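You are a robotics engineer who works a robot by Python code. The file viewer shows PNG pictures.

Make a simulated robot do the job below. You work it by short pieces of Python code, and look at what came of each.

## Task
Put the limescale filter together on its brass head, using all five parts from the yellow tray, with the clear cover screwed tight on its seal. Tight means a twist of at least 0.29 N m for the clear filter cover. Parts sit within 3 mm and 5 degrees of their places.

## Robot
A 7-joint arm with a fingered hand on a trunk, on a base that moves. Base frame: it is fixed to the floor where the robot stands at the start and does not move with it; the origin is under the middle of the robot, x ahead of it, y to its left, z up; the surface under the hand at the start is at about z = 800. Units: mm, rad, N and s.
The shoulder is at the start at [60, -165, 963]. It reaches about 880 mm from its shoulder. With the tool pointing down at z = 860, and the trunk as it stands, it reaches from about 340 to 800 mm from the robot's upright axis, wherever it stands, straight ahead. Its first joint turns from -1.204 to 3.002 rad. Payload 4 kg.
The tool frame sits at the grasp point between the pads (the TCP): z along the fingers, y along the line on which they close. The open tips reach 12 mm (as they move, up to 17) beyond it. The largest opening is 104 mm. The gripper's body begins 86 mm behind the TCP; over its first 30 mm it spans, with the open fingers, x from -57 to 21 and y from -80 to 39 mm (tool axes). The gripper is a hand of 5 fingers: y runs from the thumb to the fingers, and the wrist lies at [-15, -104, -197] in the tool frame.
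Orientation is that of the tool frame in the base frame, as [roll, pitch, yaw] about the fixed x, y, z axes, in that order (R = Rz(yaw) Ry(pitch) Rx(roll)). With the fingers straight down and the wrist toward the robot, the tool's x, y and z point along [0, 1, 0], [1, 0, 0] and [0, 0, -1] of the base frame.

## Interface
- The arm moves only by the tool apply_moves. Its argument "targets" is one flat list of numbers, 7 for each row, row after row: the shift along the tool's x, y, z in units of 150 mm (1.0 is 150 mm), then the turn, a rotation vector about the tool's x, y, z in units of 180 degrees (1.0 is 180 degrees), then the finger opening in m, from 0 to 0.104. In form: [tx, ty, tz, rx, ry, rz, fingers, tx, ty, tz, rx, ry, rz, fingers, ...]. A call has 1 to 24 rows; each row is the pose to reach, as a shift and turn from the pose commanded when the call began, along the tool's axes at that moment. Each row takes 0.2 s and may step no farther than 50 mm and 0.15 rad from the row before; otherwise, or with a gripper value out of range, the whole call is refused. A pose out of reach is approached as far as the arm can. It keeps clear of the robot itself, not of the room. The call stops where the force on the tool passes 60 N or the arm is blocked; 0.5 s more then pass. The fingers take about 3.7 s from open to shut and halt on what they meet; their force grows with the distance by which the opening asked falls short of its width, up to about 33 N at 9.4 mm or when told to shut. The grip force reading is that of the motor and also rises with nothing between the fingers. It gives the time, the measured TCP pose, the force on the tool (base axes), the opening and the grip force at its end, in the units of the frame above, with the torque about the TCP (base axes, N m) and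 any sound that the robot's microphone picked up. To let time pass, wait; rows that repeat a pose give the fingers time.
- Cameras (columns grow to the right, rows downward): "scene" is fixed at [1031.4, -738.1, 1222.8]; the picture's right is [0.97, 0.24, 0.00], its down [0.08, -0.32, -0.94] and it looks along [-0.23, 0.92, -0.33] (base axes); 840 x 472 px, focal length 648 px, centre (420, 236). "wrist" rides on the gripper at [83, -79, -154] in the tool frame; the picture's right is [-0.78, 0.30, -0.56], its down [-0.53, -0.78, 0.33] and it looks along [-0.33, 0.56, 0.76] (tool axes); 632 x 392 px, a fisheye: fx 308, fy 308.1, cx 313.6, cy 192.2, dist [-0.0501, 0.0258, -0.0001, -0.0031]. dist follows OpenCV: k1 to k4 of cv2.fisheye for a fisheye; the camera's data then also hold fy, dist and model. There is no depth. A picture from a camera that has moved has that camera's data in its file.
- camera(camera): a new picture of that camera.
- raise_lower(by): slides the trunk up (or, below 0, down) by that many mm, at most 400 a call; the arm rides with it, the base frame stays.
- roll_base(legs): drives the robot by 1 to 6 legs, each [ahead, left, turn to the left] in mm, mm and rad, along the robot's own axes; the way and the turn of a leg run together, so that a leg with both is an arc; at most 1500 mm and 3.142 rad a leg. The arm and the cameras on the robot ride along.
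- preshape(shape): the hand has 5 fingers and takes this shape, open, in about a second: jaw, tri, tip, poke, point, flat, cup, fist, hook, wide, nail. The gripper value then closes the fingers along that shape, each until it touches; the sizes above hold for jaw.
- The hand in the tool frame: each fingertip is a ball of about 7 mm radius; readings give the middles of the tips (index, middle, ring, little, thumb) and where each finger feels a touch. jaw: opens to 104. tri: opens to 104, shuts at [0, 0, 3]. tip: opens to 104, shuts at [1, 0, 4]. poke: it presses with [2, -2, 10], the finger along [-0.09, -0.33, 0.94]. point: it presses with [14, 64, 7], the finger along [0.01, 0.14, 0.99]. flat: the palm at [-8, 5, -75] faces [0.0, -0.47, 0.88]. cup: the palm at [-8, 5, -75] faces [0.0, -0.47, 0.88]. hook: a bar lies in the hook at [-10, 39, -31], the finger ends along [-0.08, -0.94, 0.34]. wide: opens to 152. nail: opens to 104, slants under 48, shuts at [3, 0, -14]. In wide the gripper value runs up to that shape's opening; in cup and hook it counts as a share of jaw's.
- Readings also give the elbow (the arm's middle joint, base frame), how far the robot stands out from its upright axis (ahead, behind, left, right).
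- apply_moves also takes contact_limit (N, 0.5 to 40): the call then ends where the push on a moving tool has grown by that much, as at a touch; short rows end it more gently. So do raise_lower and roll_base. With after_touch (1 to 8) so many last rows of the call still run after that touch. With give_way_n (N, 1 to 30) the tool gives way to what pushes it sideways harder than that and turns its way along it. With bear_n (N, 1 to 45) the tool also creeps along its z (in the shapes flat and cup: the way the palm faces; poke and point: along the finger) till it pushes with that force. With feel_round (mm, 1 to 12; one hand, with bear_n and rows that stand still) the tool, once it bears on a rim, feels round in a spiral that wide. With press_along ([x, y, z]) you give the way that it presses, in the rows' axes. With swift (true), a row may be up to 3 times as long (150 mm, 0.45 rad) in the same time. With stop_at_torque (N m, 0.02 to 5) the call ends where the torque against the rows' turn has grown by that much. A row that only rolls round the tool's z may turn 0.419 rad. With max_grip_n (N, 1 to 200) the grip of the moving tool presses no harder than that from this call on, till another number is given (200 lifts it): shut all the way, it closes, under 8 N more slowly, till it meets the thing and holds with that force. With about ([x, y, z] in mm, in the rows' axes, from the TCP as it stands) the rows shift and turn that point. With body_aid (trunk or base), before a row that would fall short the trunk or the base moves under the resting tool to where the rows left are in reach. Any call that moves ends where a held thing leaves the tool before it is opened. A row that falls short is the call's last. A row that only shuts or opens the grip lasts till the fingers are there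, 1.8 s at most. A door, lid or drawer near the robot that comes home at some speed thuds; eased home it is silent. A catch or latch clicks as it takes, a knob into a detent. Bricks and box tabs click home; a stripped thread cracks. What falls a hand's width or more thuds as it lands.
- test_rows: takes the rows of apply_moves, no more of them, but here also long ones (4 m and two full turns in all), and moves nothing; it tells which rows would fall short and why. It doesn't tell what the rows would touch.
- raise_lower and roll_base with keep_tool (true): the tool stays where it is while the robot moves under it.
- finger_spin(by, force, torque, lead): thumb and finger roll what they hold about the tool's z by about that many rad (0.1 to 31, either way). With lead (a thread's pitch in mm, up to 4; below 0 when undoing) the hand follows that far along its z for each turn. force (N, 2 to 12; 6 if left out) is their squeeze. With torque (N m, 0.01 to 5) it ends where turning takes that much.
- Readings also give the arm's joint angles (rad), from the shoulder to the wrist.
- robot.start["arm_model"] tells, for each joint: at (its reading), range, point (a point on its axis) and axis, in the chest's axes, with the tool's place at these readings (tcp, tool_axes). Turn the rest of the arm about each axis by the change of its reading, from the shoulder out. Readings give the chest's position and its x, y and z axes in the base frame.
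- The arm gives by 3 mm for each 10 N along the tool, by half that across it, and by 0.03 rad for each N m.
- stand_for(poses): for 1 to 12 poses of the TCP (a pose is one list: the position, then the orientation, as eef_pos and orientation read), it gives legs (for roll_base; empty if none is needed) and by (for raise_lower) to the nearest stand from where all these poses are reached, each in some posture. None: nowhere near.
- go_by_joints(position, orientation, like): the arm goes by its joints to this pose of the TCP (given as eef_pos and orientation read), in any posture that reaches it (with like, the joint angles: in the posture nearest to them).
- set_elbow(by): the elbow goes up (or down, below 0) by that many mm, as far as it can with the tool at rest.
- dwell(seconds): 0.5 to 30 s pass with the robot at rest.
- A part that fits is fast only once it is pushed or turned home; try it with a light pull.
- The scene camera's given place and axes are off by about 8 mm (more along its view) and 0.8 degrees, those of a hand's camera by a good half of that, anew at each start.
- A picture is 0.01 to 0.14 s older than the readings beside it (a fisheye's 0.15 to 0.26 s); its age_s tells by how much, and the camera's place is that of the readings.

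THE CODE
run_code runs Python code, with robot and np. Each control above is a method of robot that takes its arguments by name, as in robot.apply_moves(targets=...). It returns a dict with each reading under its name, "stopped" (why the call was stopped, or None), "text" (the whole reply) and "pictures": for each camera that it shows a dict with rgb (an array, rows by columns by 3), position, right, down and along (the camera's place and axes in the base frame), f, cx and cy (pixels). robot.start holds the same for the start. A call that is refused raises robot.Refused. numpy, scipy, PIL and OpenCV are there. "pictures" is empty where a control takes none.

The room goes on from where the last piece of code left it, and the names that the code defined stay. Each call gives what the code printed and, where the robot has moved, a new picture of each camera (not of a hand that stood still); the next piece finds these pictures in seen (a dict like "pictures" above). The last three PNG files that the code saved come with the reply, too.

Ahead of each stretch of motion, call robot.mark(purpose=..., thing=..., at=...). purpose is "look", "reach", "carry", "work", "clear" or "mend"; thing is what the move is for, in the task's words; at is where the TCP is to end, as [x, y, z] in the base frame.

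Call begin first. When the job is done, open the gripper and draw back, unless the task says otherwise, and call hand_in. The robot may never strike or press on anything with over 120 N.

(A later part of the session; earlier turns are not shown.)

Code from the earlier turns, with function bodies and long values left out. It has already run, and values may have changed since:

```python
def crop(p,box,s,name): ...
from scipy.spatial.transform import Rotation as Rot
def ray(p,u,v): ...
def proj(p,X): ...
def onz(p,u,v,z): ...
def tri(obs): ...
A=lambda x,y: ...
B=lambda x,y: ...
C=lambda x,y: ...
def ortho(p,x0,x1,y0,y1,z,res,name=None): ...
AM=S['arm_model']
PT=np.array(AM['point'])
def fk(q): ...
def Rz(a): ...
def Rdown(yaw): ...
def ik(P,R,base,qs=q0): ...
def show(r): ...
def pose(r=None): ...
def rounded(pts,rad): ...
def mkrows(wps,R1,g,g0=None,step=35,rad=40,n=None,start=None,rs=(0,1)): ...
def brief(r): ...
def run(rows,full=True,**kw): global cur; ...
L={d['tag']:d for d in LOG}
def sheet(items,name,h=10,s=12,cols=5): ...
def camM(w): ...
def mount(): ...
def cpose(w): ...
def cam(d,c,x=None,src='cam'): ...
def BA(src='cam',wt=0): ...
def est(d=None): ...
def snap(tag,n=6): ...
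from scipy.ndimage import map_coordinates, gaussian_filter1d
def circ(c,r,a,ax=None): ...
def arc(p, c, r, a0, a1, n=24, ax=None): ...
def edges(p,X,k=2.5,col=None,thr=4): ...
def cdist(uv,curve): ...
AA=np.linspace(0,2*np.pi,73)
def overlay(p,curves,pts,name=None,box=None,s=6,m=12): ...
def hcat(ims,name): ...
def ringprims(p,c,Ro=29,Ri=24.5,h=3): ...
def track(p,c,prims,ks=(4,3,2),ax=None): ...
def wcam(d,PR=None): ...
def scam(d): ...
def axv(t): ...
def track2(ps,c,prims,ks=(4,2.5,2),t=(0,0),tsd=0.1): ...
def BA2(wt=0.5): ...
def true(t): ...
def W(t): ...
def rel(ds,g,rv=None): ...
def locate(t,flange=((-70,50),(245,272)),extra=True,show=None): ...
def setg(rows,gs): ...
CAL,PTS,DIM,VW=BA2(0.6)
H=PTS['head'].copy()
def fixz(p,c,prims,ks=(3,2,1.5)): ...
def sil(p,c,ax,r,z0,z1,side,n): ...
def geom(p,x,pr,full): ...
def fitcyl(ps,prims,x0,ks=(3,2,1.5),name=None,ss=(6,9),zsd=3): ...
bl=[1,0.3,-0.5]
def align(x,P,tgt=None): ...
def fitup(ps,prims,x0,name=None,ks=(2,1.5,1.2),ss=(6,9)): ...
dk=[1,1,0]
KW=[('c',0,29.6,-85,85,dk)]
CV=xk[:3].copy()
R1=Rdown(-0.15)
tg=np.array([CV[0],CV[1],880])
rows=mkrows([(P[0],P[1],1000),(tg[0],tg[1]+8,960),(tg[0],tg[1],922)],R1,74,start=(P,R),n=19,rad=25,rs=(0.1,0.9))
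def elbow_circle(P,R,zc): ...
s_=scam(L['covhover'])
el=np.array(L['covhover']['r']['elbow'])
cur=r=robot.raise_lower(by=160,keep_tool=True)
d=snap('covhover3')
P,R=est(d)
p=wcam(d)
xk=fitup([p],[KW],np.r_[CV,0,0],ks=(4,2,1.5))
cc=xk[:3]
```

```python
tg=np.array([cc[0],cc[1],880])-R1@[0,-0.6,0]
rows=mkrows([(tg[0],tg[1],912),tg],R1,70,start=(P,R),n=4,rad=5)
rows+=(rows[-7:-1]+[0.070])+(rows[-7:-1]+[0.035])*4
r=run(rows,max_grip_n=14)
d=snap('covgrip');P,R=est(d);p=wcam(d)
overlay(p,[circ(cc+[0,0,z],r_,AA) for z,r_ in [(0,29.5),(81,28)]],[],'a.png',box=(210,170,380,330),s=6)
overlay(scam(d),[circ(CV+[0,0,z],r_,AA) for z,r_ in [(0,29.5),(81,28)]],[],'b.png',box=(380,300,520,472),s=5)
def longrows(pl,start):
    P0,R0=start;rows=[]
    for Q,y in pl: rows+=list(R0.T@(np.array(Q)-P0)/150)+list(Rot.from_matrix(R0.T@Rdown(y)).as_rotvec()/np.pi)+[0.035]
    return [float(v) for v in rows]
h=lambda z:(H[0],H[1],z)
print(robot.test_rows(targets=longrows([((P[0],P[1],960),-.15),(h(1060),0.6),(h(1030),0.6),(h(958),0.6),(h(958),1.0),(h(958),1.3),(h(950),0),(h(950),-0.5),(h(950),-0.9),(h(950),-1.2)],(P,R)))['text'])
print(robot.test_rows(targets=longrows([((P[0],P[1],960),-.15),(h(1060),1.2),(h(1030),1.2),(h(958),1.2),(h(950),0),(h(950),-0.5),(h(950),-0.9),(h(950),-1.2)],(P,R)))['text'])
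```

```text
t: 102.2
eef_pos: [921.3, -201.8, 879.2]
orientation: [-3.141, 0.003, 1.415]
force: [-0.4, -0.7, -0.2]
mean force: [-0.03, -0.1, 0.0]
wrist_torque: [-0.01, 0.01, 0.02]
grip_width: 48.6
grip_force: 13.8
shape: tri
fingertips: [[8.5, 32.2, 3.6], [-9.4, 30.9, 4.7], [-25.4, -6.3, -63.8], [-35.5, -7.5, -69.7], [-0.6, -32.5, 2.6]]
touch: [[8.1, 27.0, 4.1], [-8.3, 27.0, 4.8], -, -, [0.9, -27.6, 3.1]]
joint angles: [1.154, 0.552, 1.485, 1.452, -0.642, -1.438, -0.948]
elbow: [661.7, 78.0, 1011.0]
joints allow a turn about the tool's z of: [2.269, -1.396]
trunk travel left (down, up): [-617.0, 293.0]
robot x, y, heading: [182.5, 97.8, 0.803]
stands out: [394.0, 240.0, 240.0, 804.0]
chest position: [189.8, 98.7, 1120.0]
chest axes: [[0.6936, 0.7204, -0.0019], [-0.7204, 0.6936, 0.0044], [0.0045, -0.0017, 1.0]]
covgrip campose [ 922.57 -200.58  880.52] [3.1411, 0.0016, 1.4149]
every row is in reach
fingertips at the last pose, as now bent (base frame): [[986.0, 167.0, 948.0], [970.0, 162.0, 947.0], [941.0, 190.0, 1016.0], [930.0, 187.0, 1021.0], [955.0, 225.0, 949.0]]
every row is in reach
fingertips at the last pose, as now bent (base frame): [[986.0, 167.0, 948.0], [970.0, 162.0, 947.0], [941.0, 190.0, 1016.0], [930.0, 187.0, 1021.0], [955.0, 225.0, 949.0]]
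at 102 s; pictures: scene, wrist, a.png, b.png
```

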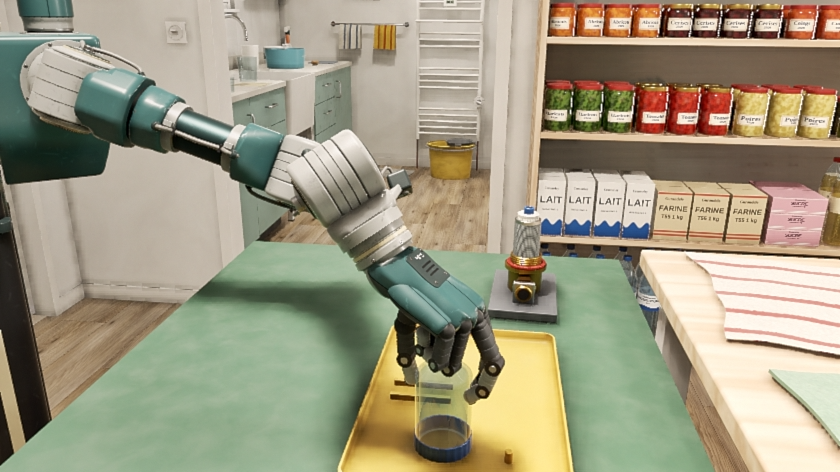

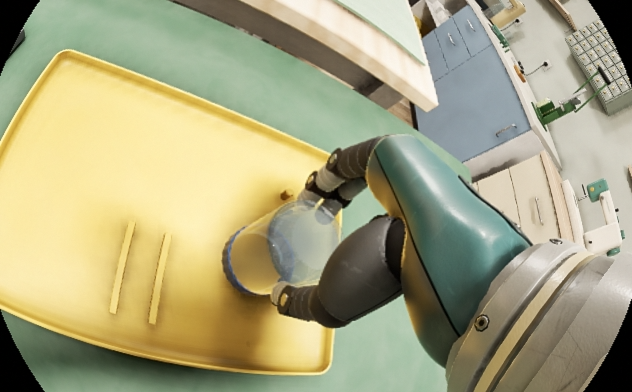

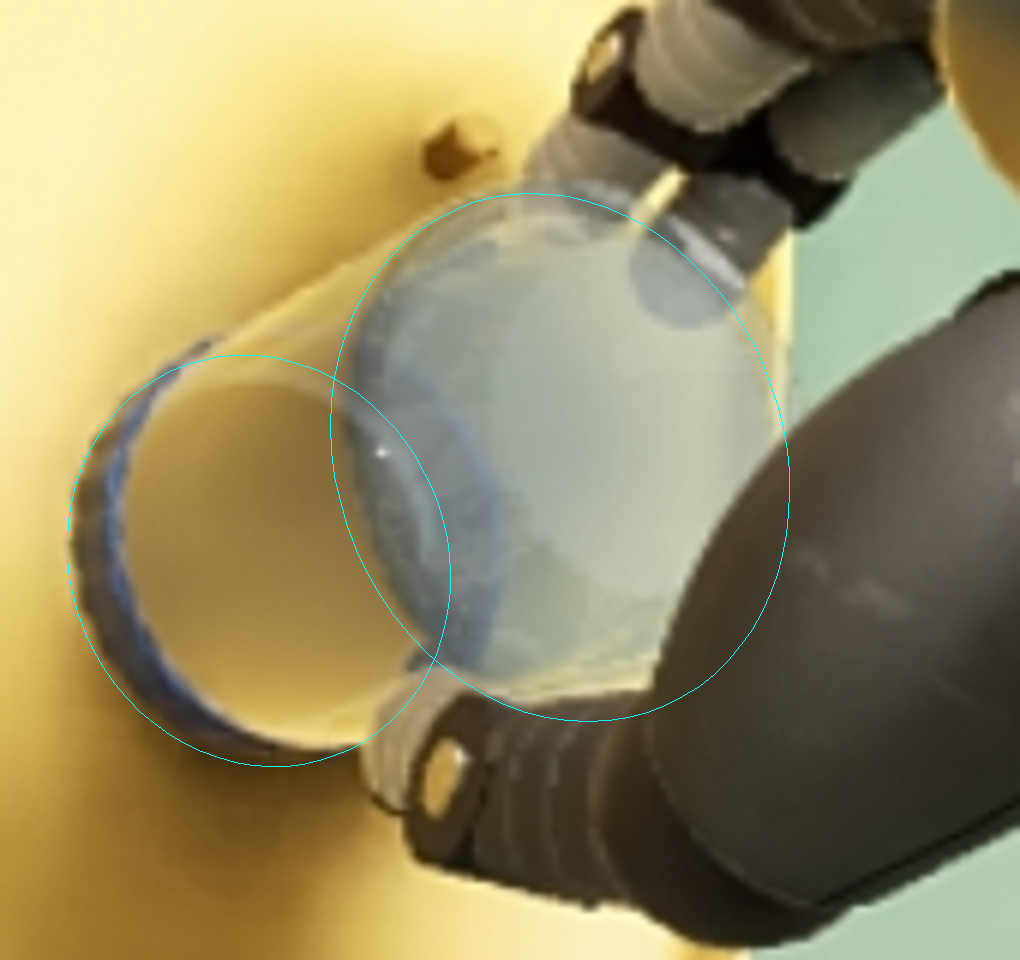

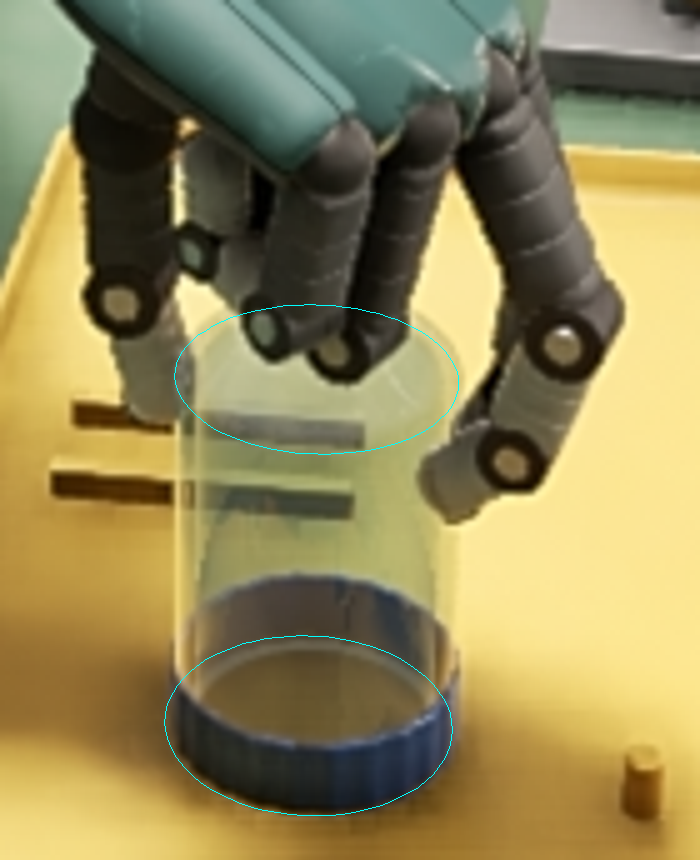

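```python
robot.mark(purpose='carry',thing='clear filter cover',at=[968,192.5,950])
R1=Rdown(1.15)
rows=mkrows([(P[0],P[1],965),(H[0],H[1]-5,1065),(H[0],H[1],1034)],R1,35,start=(P,R),n=23,rad=35,rs=(0.15,0.95))
print(robot.test_rows(targets=rows)['text'])
r=run(rows);d=snap('covover')
P,R=locate('covover',flange=((-80,50),),show='b.png')
KW2=[('c',0,29.4,-85,85,None),('l',1,29.4,1,13,None),('l',-1,29.4,1,13,None),('l',-1,28,25,60,None)]
KS2=[('c',0,29.4,-80,80,dk),('l',1,29.4,1,14,dk),('l',-1,29.4,1,14,dk),('l',1,28,22,60,None),('l',-1,28,22,60,None)]
x=fitcyl([W('covover'),scam(d)],[KW2,KS2],np.r_[P+R@[0,0,75],0,0],name='a.png',ks=(4,3,2,1.5),ss=(6,8));print(P,R.T@(x[:3]-P))
```

```text
every row is in reach
fingertips at the last pose, as now bent (base frame): [[972.0, 226.0, 1032.0], [987.0, 219.0, 1032.0], [987.0, 178.0, 1100.0], [996.0, 173.0, 1106.0], [953.0, 164.0, 1032.0]]
t: 107.3
eef_pos: [967.3, 192.8, 1036.0]
orientation: [3.139, 0.002, 2.72]
force: [0.1, 0.2, -0.5]
wrist_torque: [-0.02, 0.02, 0.01]
grip_width: 48.0
grip_force: 13.8
shape: tri
fingertips: [[8.5, 32.2, 3.6], [-9.4, 30.9, 4.7], [-24.6, -4.6, -64.2], [-37.7, -5.6, -70.6], [-0.6, -32.5, 2.6]]
touch: [[9.0, 27.3, 3.7], [-8.1, 26.5, 3.5], -, -, [1.1, -27.5, 3.0]]
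joint angles: [1.51, 0.288, 1.038, 0.984, -0.508, -1.862, -1.279]
elbow: [649.6, 182.0, 1115.0]
joints allow a turn about the tool's z of: [2.618, -0.524]
trunk travel left (down, up): [-617.0, 293.0]
robot x, y, heading: [182.5, 97.8, 0.803]
stands out: [678.0, 240.0, 240.0, 606.0]
chest position: [188.5, 99.0, 1123.8]
chest axes: [[0.6936, 0.7204, -0.0033], [-0.7204, 0.6936, 0.0035], [0.0048, 0.0, 1.0]]
covover campose [ 968.25  192.87 1035.37] [3.1395, 0.002, 2.721]
locate covover [-1.52  1.55  0.96  0.74 -0.17  0.68] 0.17615310728822658
fit [964.7  195.45 962.03] tilt mrad [ 3.89 -8.68] med 0.23 off [-3.44  2.91 83.64]
  bias [[-0.15, 1.29, 0.18, -0.01], [-0.04, 0.42, 0.28, -0.46, -0.3]]
[ 966.26  194.38 1036.65] [ 2.    0.11 74.62]
at 107 s; pictures: scene, wrist, b.png, a.png
```

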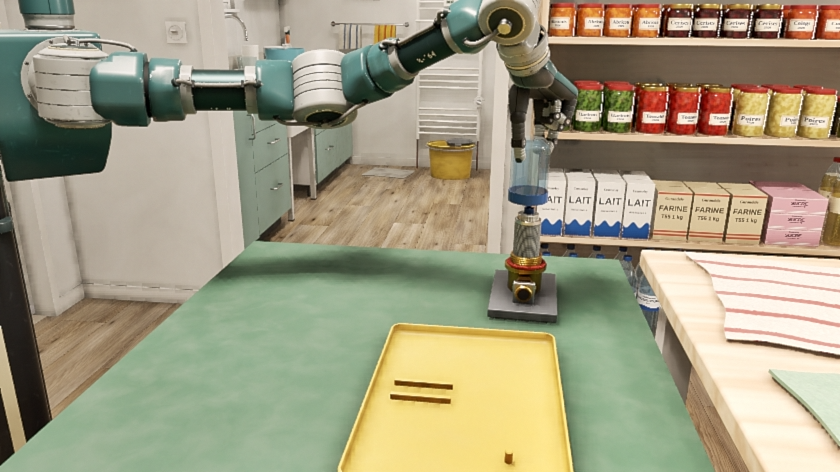

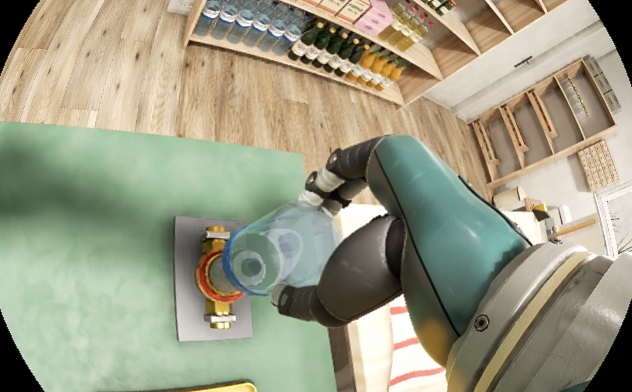

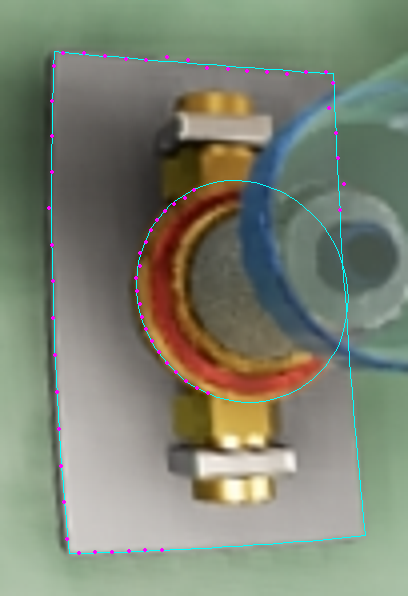

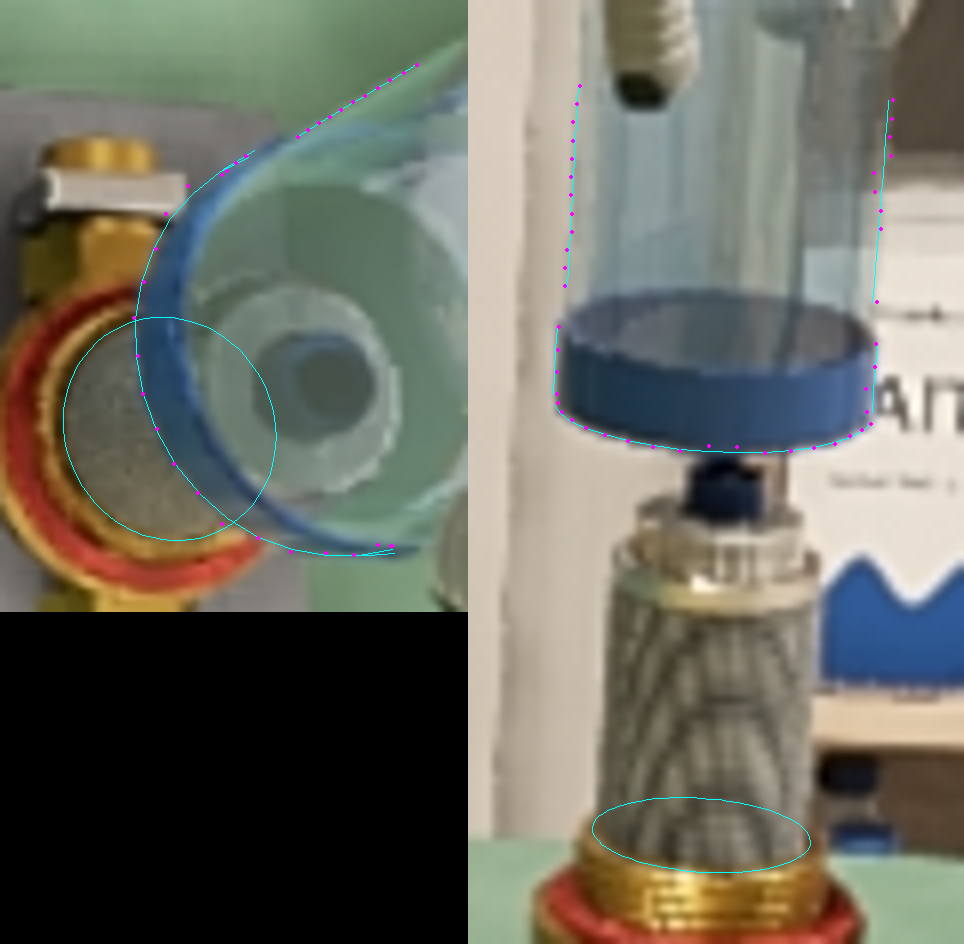

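```python
x[1]-=0.5;x[4]+=0.003
dv,rv=align(x,P);print(dv,rv)
zs=[4,12,22,32,45,58,70,77.5]
r=run(rel([dv-[0,0,z] for z in zs],35,[rv]*len(zs)),contact_limit=3)
d=snap('covnear');P,R=locate('covnear',flange=((-70,50),),show='b.png');print(P)
KW2=[('c',0,29.2,-85,85,bl),('l',1,29.2,1,13,bl),('l',-1,29.2,1,13,bl),('l',-1,28.2,25,60,None)]
KS2=[('c',0,29.2,-80,80,bl),('l',1,29.2,1,14,dk),('l',-1,29.2,1,14,dk),('l',1,28.2,22,60,None),('l',-1,28.2,22,60,None)]
x=fitcyl([W('covnear'),scam(d)],[KW2,KS2],np.r_[P+R@[1.7,0,74.6],0,0],name='a.png',ks=(3,2,1.5),ss=(7,10));print(P,R.T@(x[:3]-P))
```

```text
[ 3.15 -1.99  0.01] [-0.01 -0.    0.  ]
t: 110.9
eef_pos: [968.2, 192.9, 957.0]
orientation: [-3.137, 0.006, 2.722]
force: [-1.1, -0.1, -0.2]
wrist_torque: [-0.03, 0.01, -0.01]
grip_width: 48.0
grip_force: 13.5
shape: tri
fingertips: [[8.5, 32.2, 3.6], [-9.4, 30.9, 4.7], [-24.6, -4.6, -64.2], [-37.7, -5.6, -70.6], [-0.6, -32.5, 2.6]]
touch: [[8.5, 27.4, 4.0], [-7.7, 26.7, 4.9], -, -, [1.1, -27.6, 2.3]]
joint angles: [1.381, 0.258, 1.124, 1.033, -0.48, -1.784, -1.351]
elbow: [642.4, 188.8, 1069.5]
joints allow a turn about the tool's z of: [2.618, -0.524]
trunk travel left (down, up): [-617.0, 293.0]
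robot x, y, heading: [182.5, 97.8, 0.803]
stands out: [679.0, 240.0, 240.0, 607.0]
chest position: [189.3, 100.0, 1121.5]
chest axes: [[0.6936, 0.7204, -0.0033], [-0.7204, 0.6936, 0.0034], [0.0048, 0.0, 1.0]]
covnear campose [970.12 191.02 958.01] [-3.1383, 0.0074, 2.7197]
locate covnear [-0.26  0.36  1.97  0.54 -0.13  0.7 ] 0.16591582254324722
[968.9  192.32 959.47]
fit [966.11 191.73 880.75] tilt mrad [26.39 15.53] med 0.34 off [-2.03 -0.81  2.36]
  bias [[-0.24, 0.47, -0.29, -0.04], [-0.04, 0.74, 0.9, -0.44, 0.03]]
[968.9  192.32 959.47] [ 2.83 -1.41 78.71]
at 111 s; pictures: scene, wrist, b.png, a.png
```

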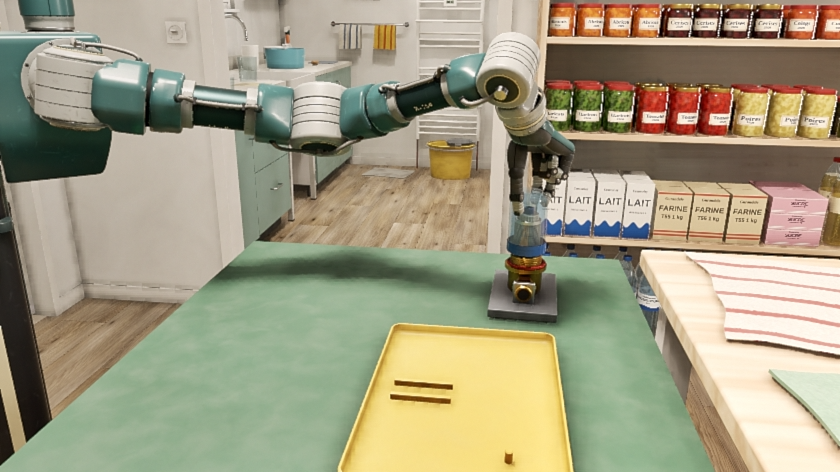

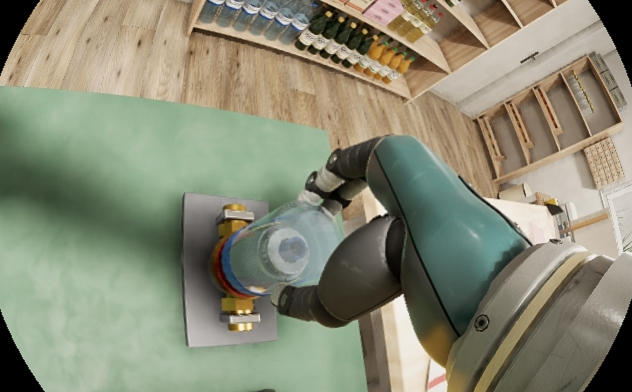

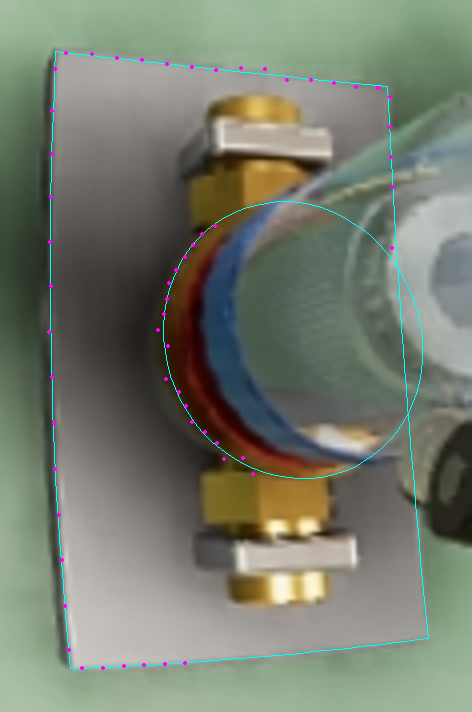

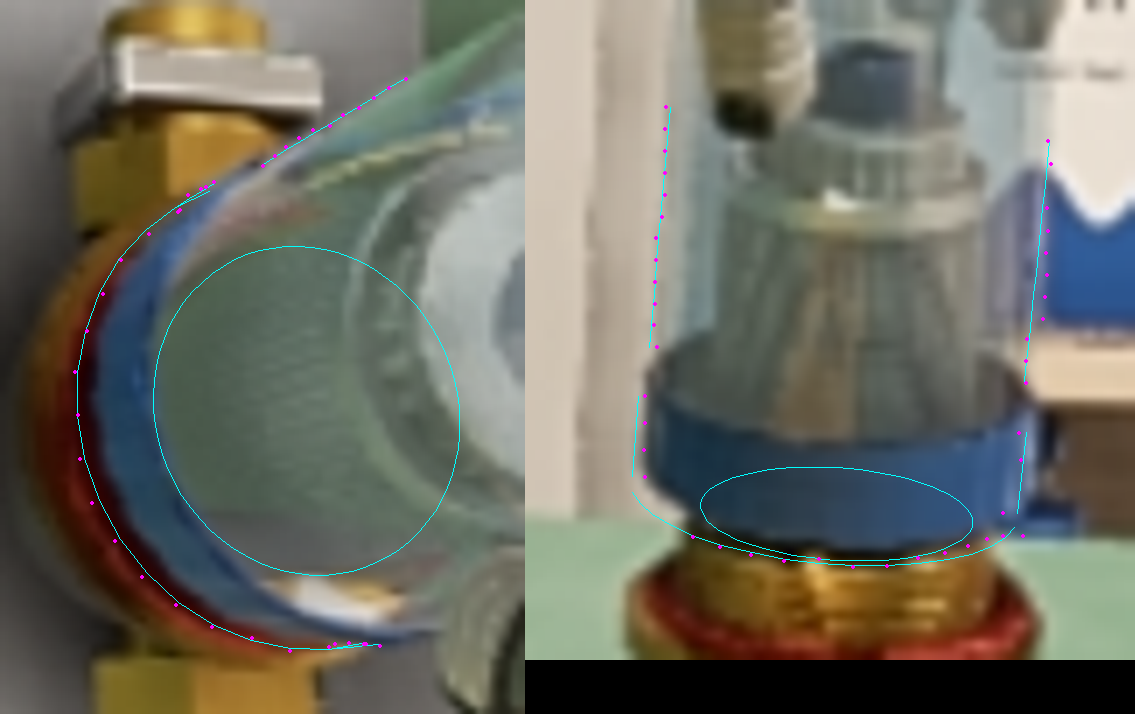

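```python
b2=[0.15,0,-1]
KW2=[('c',0,29.2,-80,80,b2),('l',1,29.2,2,13,[1,0,-1]),('l',-1,28.2,25,60,None)]
KS2=[('c',0,29.2,-35,45,b2),('c',0,29.2,-85,-55,dk),('l',1,29.2,1,14,dk),('l',-1,29.2,1,14,dk),('l',-1,28.2,22,60,None)]
x=fitcyl([W('covnear'),scam(d)],[KW2,KS2],np.r_[P+R@[1.7,0,74.6],0,0],name='a.png',ks=(2,1.5),ss=(7,10),zsd=1);print(P,R.T@(x[:3]-P))
p=W('covnear')
cc,E,e=fixz(p,H-[0,0,DIM['hf']],[(0,DIM['Fo'],-65,-15,None),(0,DIM['Fo'],45,85,None)],ks=(2,1.5));print('flange seen',cc-H,e)
overlay(p,[circ(H-[0,0,DIM['hf']],32,AA),circ([H[0],H[1],950.5],7.2,AA),circ([H[0],H[1],942],16,AA),circ(x[:3]+81*axv(x[3:]),28.2,AA)],E,'b.png',s=6)
overlay(scam(d),[circ([H[0],H[1],x[2]+z],r_,AA) for z,r_ in((0,29.2),(15,29.2),(81,28.2))],[],'c.png',s=9)
```

```text
fit [967.49 192.48 884.14] tilt mrad [-7.42 -3.76] med 0.19 off [-0.64 -0.06  5.75]
  bias [[0.02, -0.39, -0.02], [-0.14, 0.3, 0.93, 0.12, -0.01]]
[968.9  192.32 959.47] [ 1.85 -0.17 75.32]
flange seen [ -0.07  -0.34 -16.18] 0.1611525276299996
at 111 s; pictures: a.png, b.png, c.png
```

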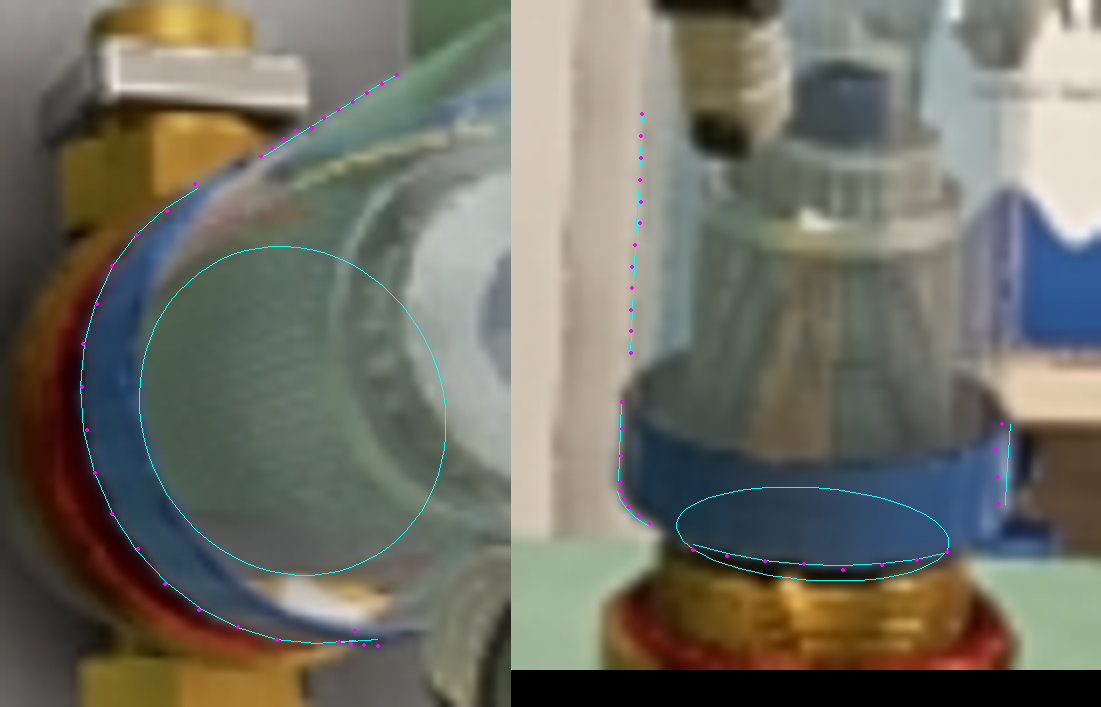

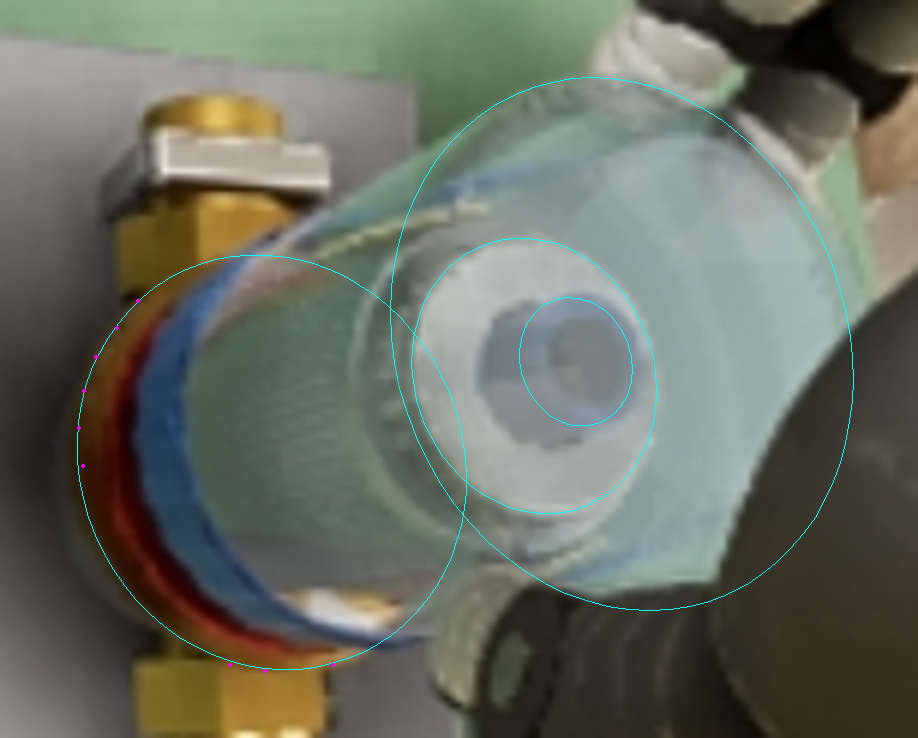

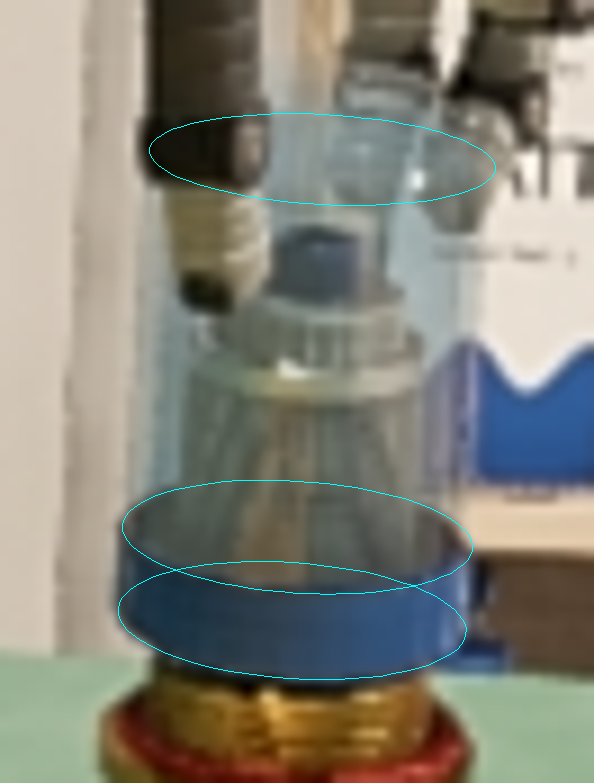

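```python
zs=[2,4,6,8,10,12,14,16,18,20,22]
r=run(rel([(0.7,-0.1,-z) for z in zs],35),contact_limit=4)
d=snap('covset');P,R=locate('covset',flange=((-70,-15),));print(P)
x=fitcyl([W('covset'),scam(d)],[KW2,KS2],np.r_[P+R@[1.7,0,75],0,0],name='a.png',ks=(2,1.5),ss=(7,10),zsd=1);print(P,R.T@(x[:3]-P))
crop(d['s'],(490,190,570,285),10,'c.png')
```

```text
t: 112.8
eef_pos: [970.8, 192.6, 950.7]
orientation: [-3.137, 0.006, 2.723]
force: [-2.6, 0.2, 1.1]
wrist_torque: [0.03, 0.01, -0.01]
grip_width: 49.0
grip_force: 13.4
shape: tri
fingertips: [[8.5, 32.2, 3.6], [-9.4, 30.9, 4.7], [-24.6, -4.6, -64.2], [-37.7, -5.6, -70.6], [0.4, -34.9, 2.6]]
touch: [[7.0, 27.4, 4.3], [-8.4, 25.6, 3.7], -, -, [0.6, -29.0, 2.6]]
joint angles: [1.367, 0.264, 1.127, 1.019, -0.468, -1.77, -1.353]
elbow: [639.1, 184.7, 1063.9]
joints allow a turn about the tool's z of: [2.618, -0.524]
trunk travel left (down, up): [-617.0, 293.0]
robot x, y, heading: [182.5, 97.8, 0.803]
stands out: [679.0, 240.0, 240.0, 608.0]
chest position: [188.8, 100.4, 1121.1]
chest axes: [[0.6935, 0.7204, -0.0027], [-0.7204, 0.6936, 0.0029], [0.004, 0.0, 1.0]]
stopped in row 7: the force on the tool changed by as much as was asked; the commanded pose now lies on the row's line, as far along as the tool got
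covset campose [970.82 192.42 949.62] [-3.1387, 0.0036, 2.7224]
locate covset [-0.79  0.18  0.49  0.32 -0.56  0.45] 0.21757264880887883
[970.02 192.69 950.65]
fit [968.51 192.71 875.19] tilt mrad [-11.14  -0.1 ] med 0.21 off [ 0.38  0.17 -3.2 ]
  bias [[0.06, -0.37, -0.11], [-0.23, 0.59, 0.97, -0.07, -0.0]]
[970.02 192.69 950.65] [ 1.77 -0.36 75.45]
at 113 s; pictures: scene, wrist, a.png, c.png
```

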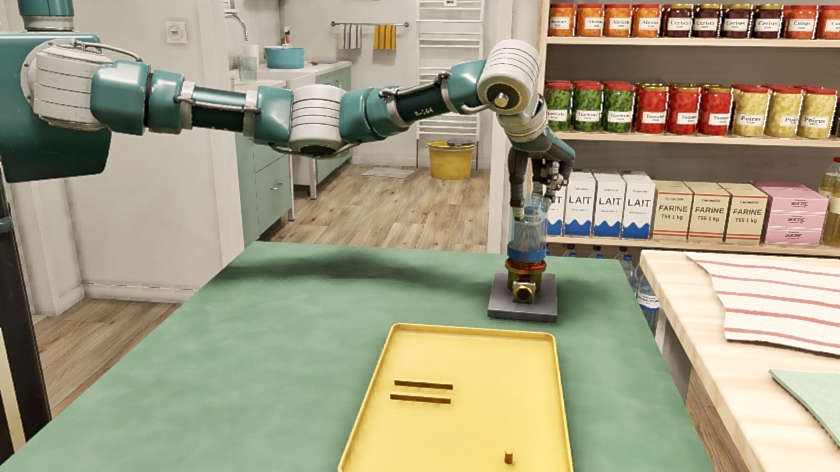

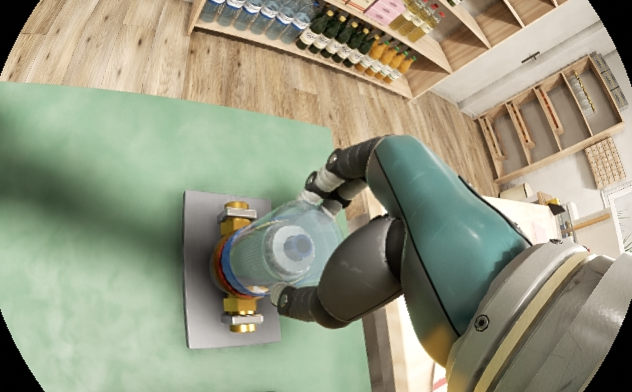

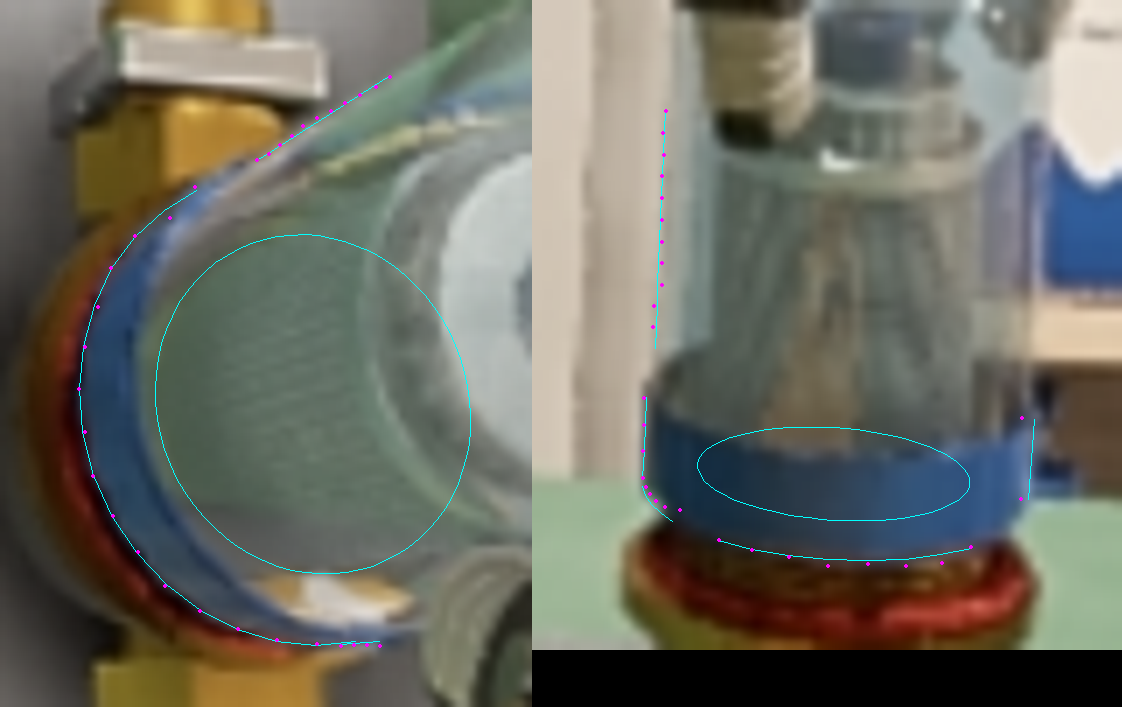

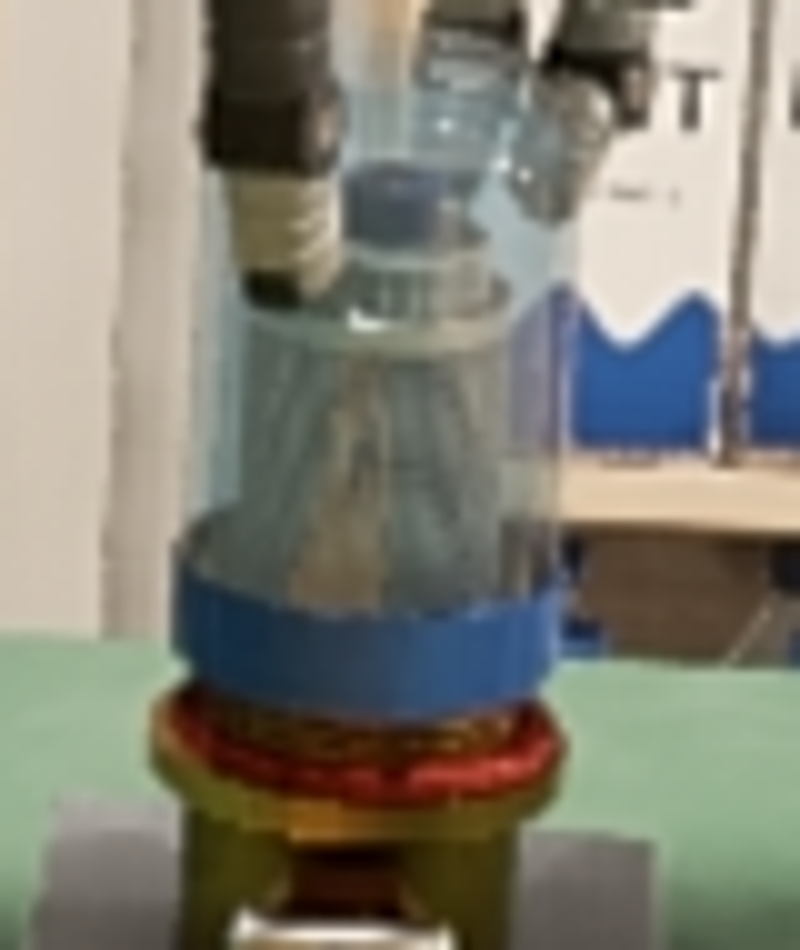

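```python
robot.mark(purpose='work',thing='clear filter cover, screwed on',at=[968,192.5,941])
n=18
r=run(rel([(-0.7,0,0)]*n,35,[(0,0,-2.35*(i+1)/n) for i in range(n)]),bear_n=4,stop_at_torque=0.3,about=[1.5,0,0])
d=snap('turn1');P,R=est(d);print(P)
crop(d['s'],(490,190,570,285),10,'c.png')
crop(d['w'],(200,180,370,330),6,'b.png')
```

```text
t: 116.9
eef_pos: [967.9, 192.3, 949.2]
orientation: [3.138, -0.001, 0.371]
force: [3.4, -0.8, 2.9]
wrist_torque: [-0.04, 0.0, 0.06]
grip_width: 48.4
grip_force: 13.9
shape: tri
fingertips: [[9.2, 32.0, 4.8], [-9.4, 30.9, 4.7], [-24.6, -4.6, -64.2], [-37.7, -5.6, -70.6], [-0.3, -33.1, 2.9]]
touch: [[8.2, 27.5, 4.7], [-8.0, 27.0, 5.0], -, -, [1.9, -28.3, 3.2]]
joint angles: [1.356, 0.077, 0.897, 0.819, -1.536, -1.656, 1.164]
elbow: [603.0, 239.9, 1063.6]
joints allow a turn about the tool's z of: [0.349, -2.967]
trunk travel left (down, up): [-617.0, 293.0]
robot x, y, heading: [182.5, 97.8, 0.803]
stands out: [700.0, 240.0, 240.0, 560.0]
chest position: [189.4, 101.4, 1121.2]
chest axes: [[0.6937, 0.7203, -0.0036], [-0.7203, 0.6937, 0.0029], [0.0046, 0.0005, 1.0]]
turn1 campose [968.32 191.98 948.85] [3.139, 0.0001, 0.3711]
[968.11 192.14 949.03]
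at 117 s; pictures: scene, wrist, c.png, b.png
```

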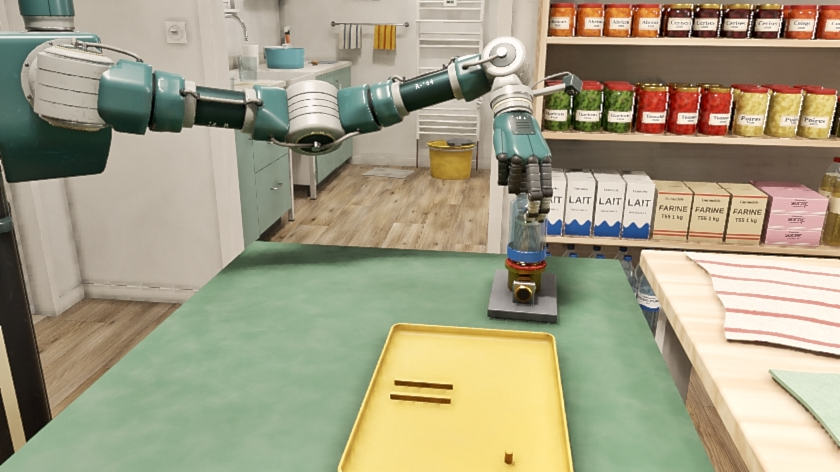

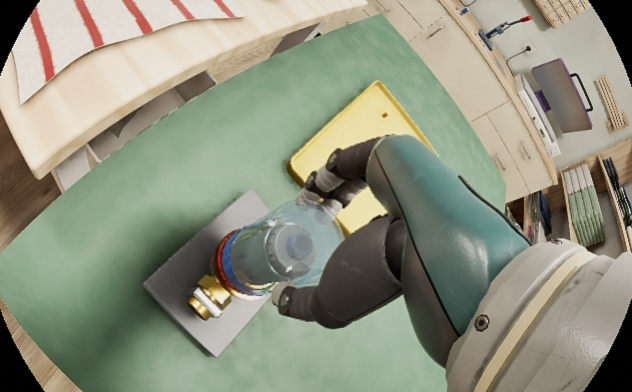

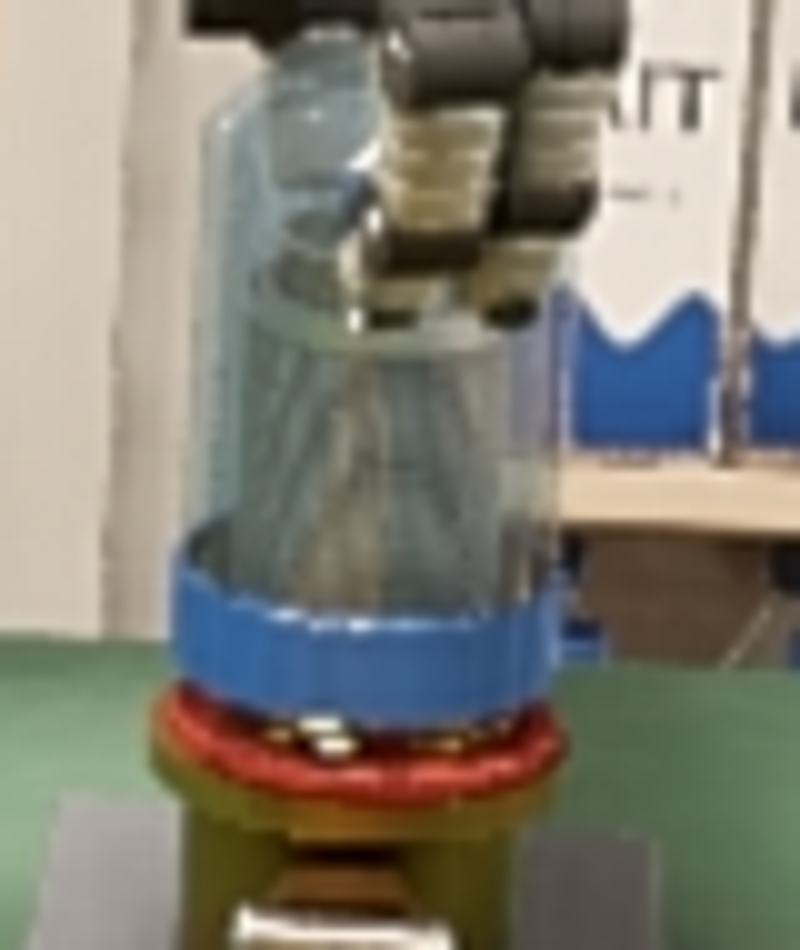

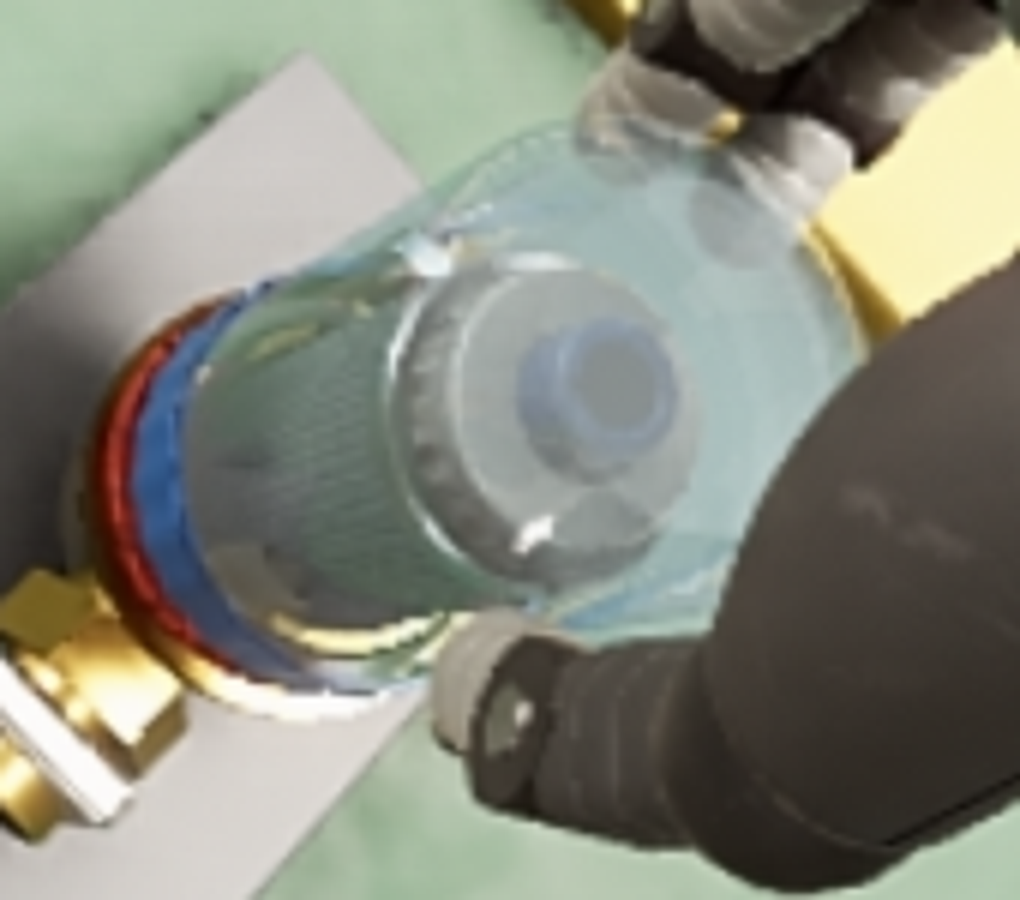

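```python
def ease(n):
    t=np.arange(1,n+1)/n;return 0.6*t+0.4*(3*t*t-2*t**3)
def yaw(): return cur['orientation'][2]-np.pi/2
def extra(r):
    for l in r['text'].split('\n'):
        if not l.split(':')[0] in ('t','eef_pos','orientation','force','wrist_torque','grip_width','grip_force','shape','fingertips','joint angles','elbow',"joints allow a turn about the tool's z of",'trunk travel left (down, up)','robot x, y, heading','stands out','chest position','chest axes'): print('    ',l)
def rewind(shift,grip,y1=1.2):
    P,R=pose();a=-(y1-yaw());s=list(R.T@np.array(shift,float)/150)
    # open, roll back, close
    rows=[0,0,0,0,0,0,.068]+s+[0,0,0,.068]
    for u in ease(int(np.ceil(abs(a)*1.2/0.37))): rows+=s+[0,0,a*u/np.pi,.068]
    rows+=s+[0,0,a/np.pi,.068]+s+[0,0,a/np.pi,.035]
    r=run([float(v) for v in rows],full=False,max_grip_n=grip);extra(r);return r
def turn(a=2.4,n=13,tq=0.2,bear=2):
    rows=sum([[0,0,0,0,0,float(a*u/np.pi),.035] for u in ease(n)],[])
    r=run(rows,full=False,bear_n=bear,stop_at_torque=tq);extra(r);return r
def collar(d):
    p=scam(d);out=[]
    zs=np.arange(858,900,.1);b=np.arctan2(*(p['position']-H)[1::-1]);im=p['rgb'].astype(float);ch=im[...,2]-im[...,0]
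    pr=[]
    for z in zs:
        uv=proj(p,circ([H[0],H[1],z],29.2,b+np.radians(np.linspace(-45,45,25))));pr.append(map_coordinates(ch,[uv[:,1],uv[:,0]],order=1).mean())
    g=gaussian_filter1d(np.array(pr),8,order=1);print('collar bottom %.1f top %.1f'%(zs[np.where(zs>863,g,-9).argmax()],zs[np.where(zs>876,g,9).argmin()]))
for t in ('covset','turn1'): collar(L[t])
r=rewind((0.9,0,0.5),7)
d=snap('re1');collar(d)
if r['stopped'] is None and r['grip_force']>4:
    r=turn();d=snap('turn2');collar(d)
crop(d['s'],(490,190,570,285),10,'c.png')
```

```text
collar bottom 875.4 top 892.0
collar bottom 874.3 top 891.4
t 121.8 stopped: None | pos [968.2, 191.2, 948.1] ori [3.138, -0.004, 2.772] F [2.0, 0.9, 0.0] T [0.03, -0.03, -0.04] grip 50.4 7.2
     mean force: [0.58, 0.72, 0.1]
     touch: [[8.6, 28.0, 3.8], [-7.1, 28.4, 4.4], -, -, [0.9, -28.3, 3.0]]
re1 campose [969.12 191.5  946.55] [3.1383, -0.009, 2.7698]
collar bottom 874.3 top 891.2
t 124.8 stopped: None | pos [968.6, 192.7, 945.3] ori [-3.14, 0.0, 0.373] F [1.7, 1.9, 0.2] T [-0.01, -0.01, 0.04] grip 50.4 6.7
     touch: [[8.2, 26.8, 4.3], [-7.3, 27.3, 3.9], -, -, [1.3, -27.7, 2.9]]
turn2 campose [969.03 193.13 946.15] [-3.1404, -0.0025, 0.3696]
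collar bottom 872.6 top 890.2
at 125 s; pictures: scene, wrist, c.png
```

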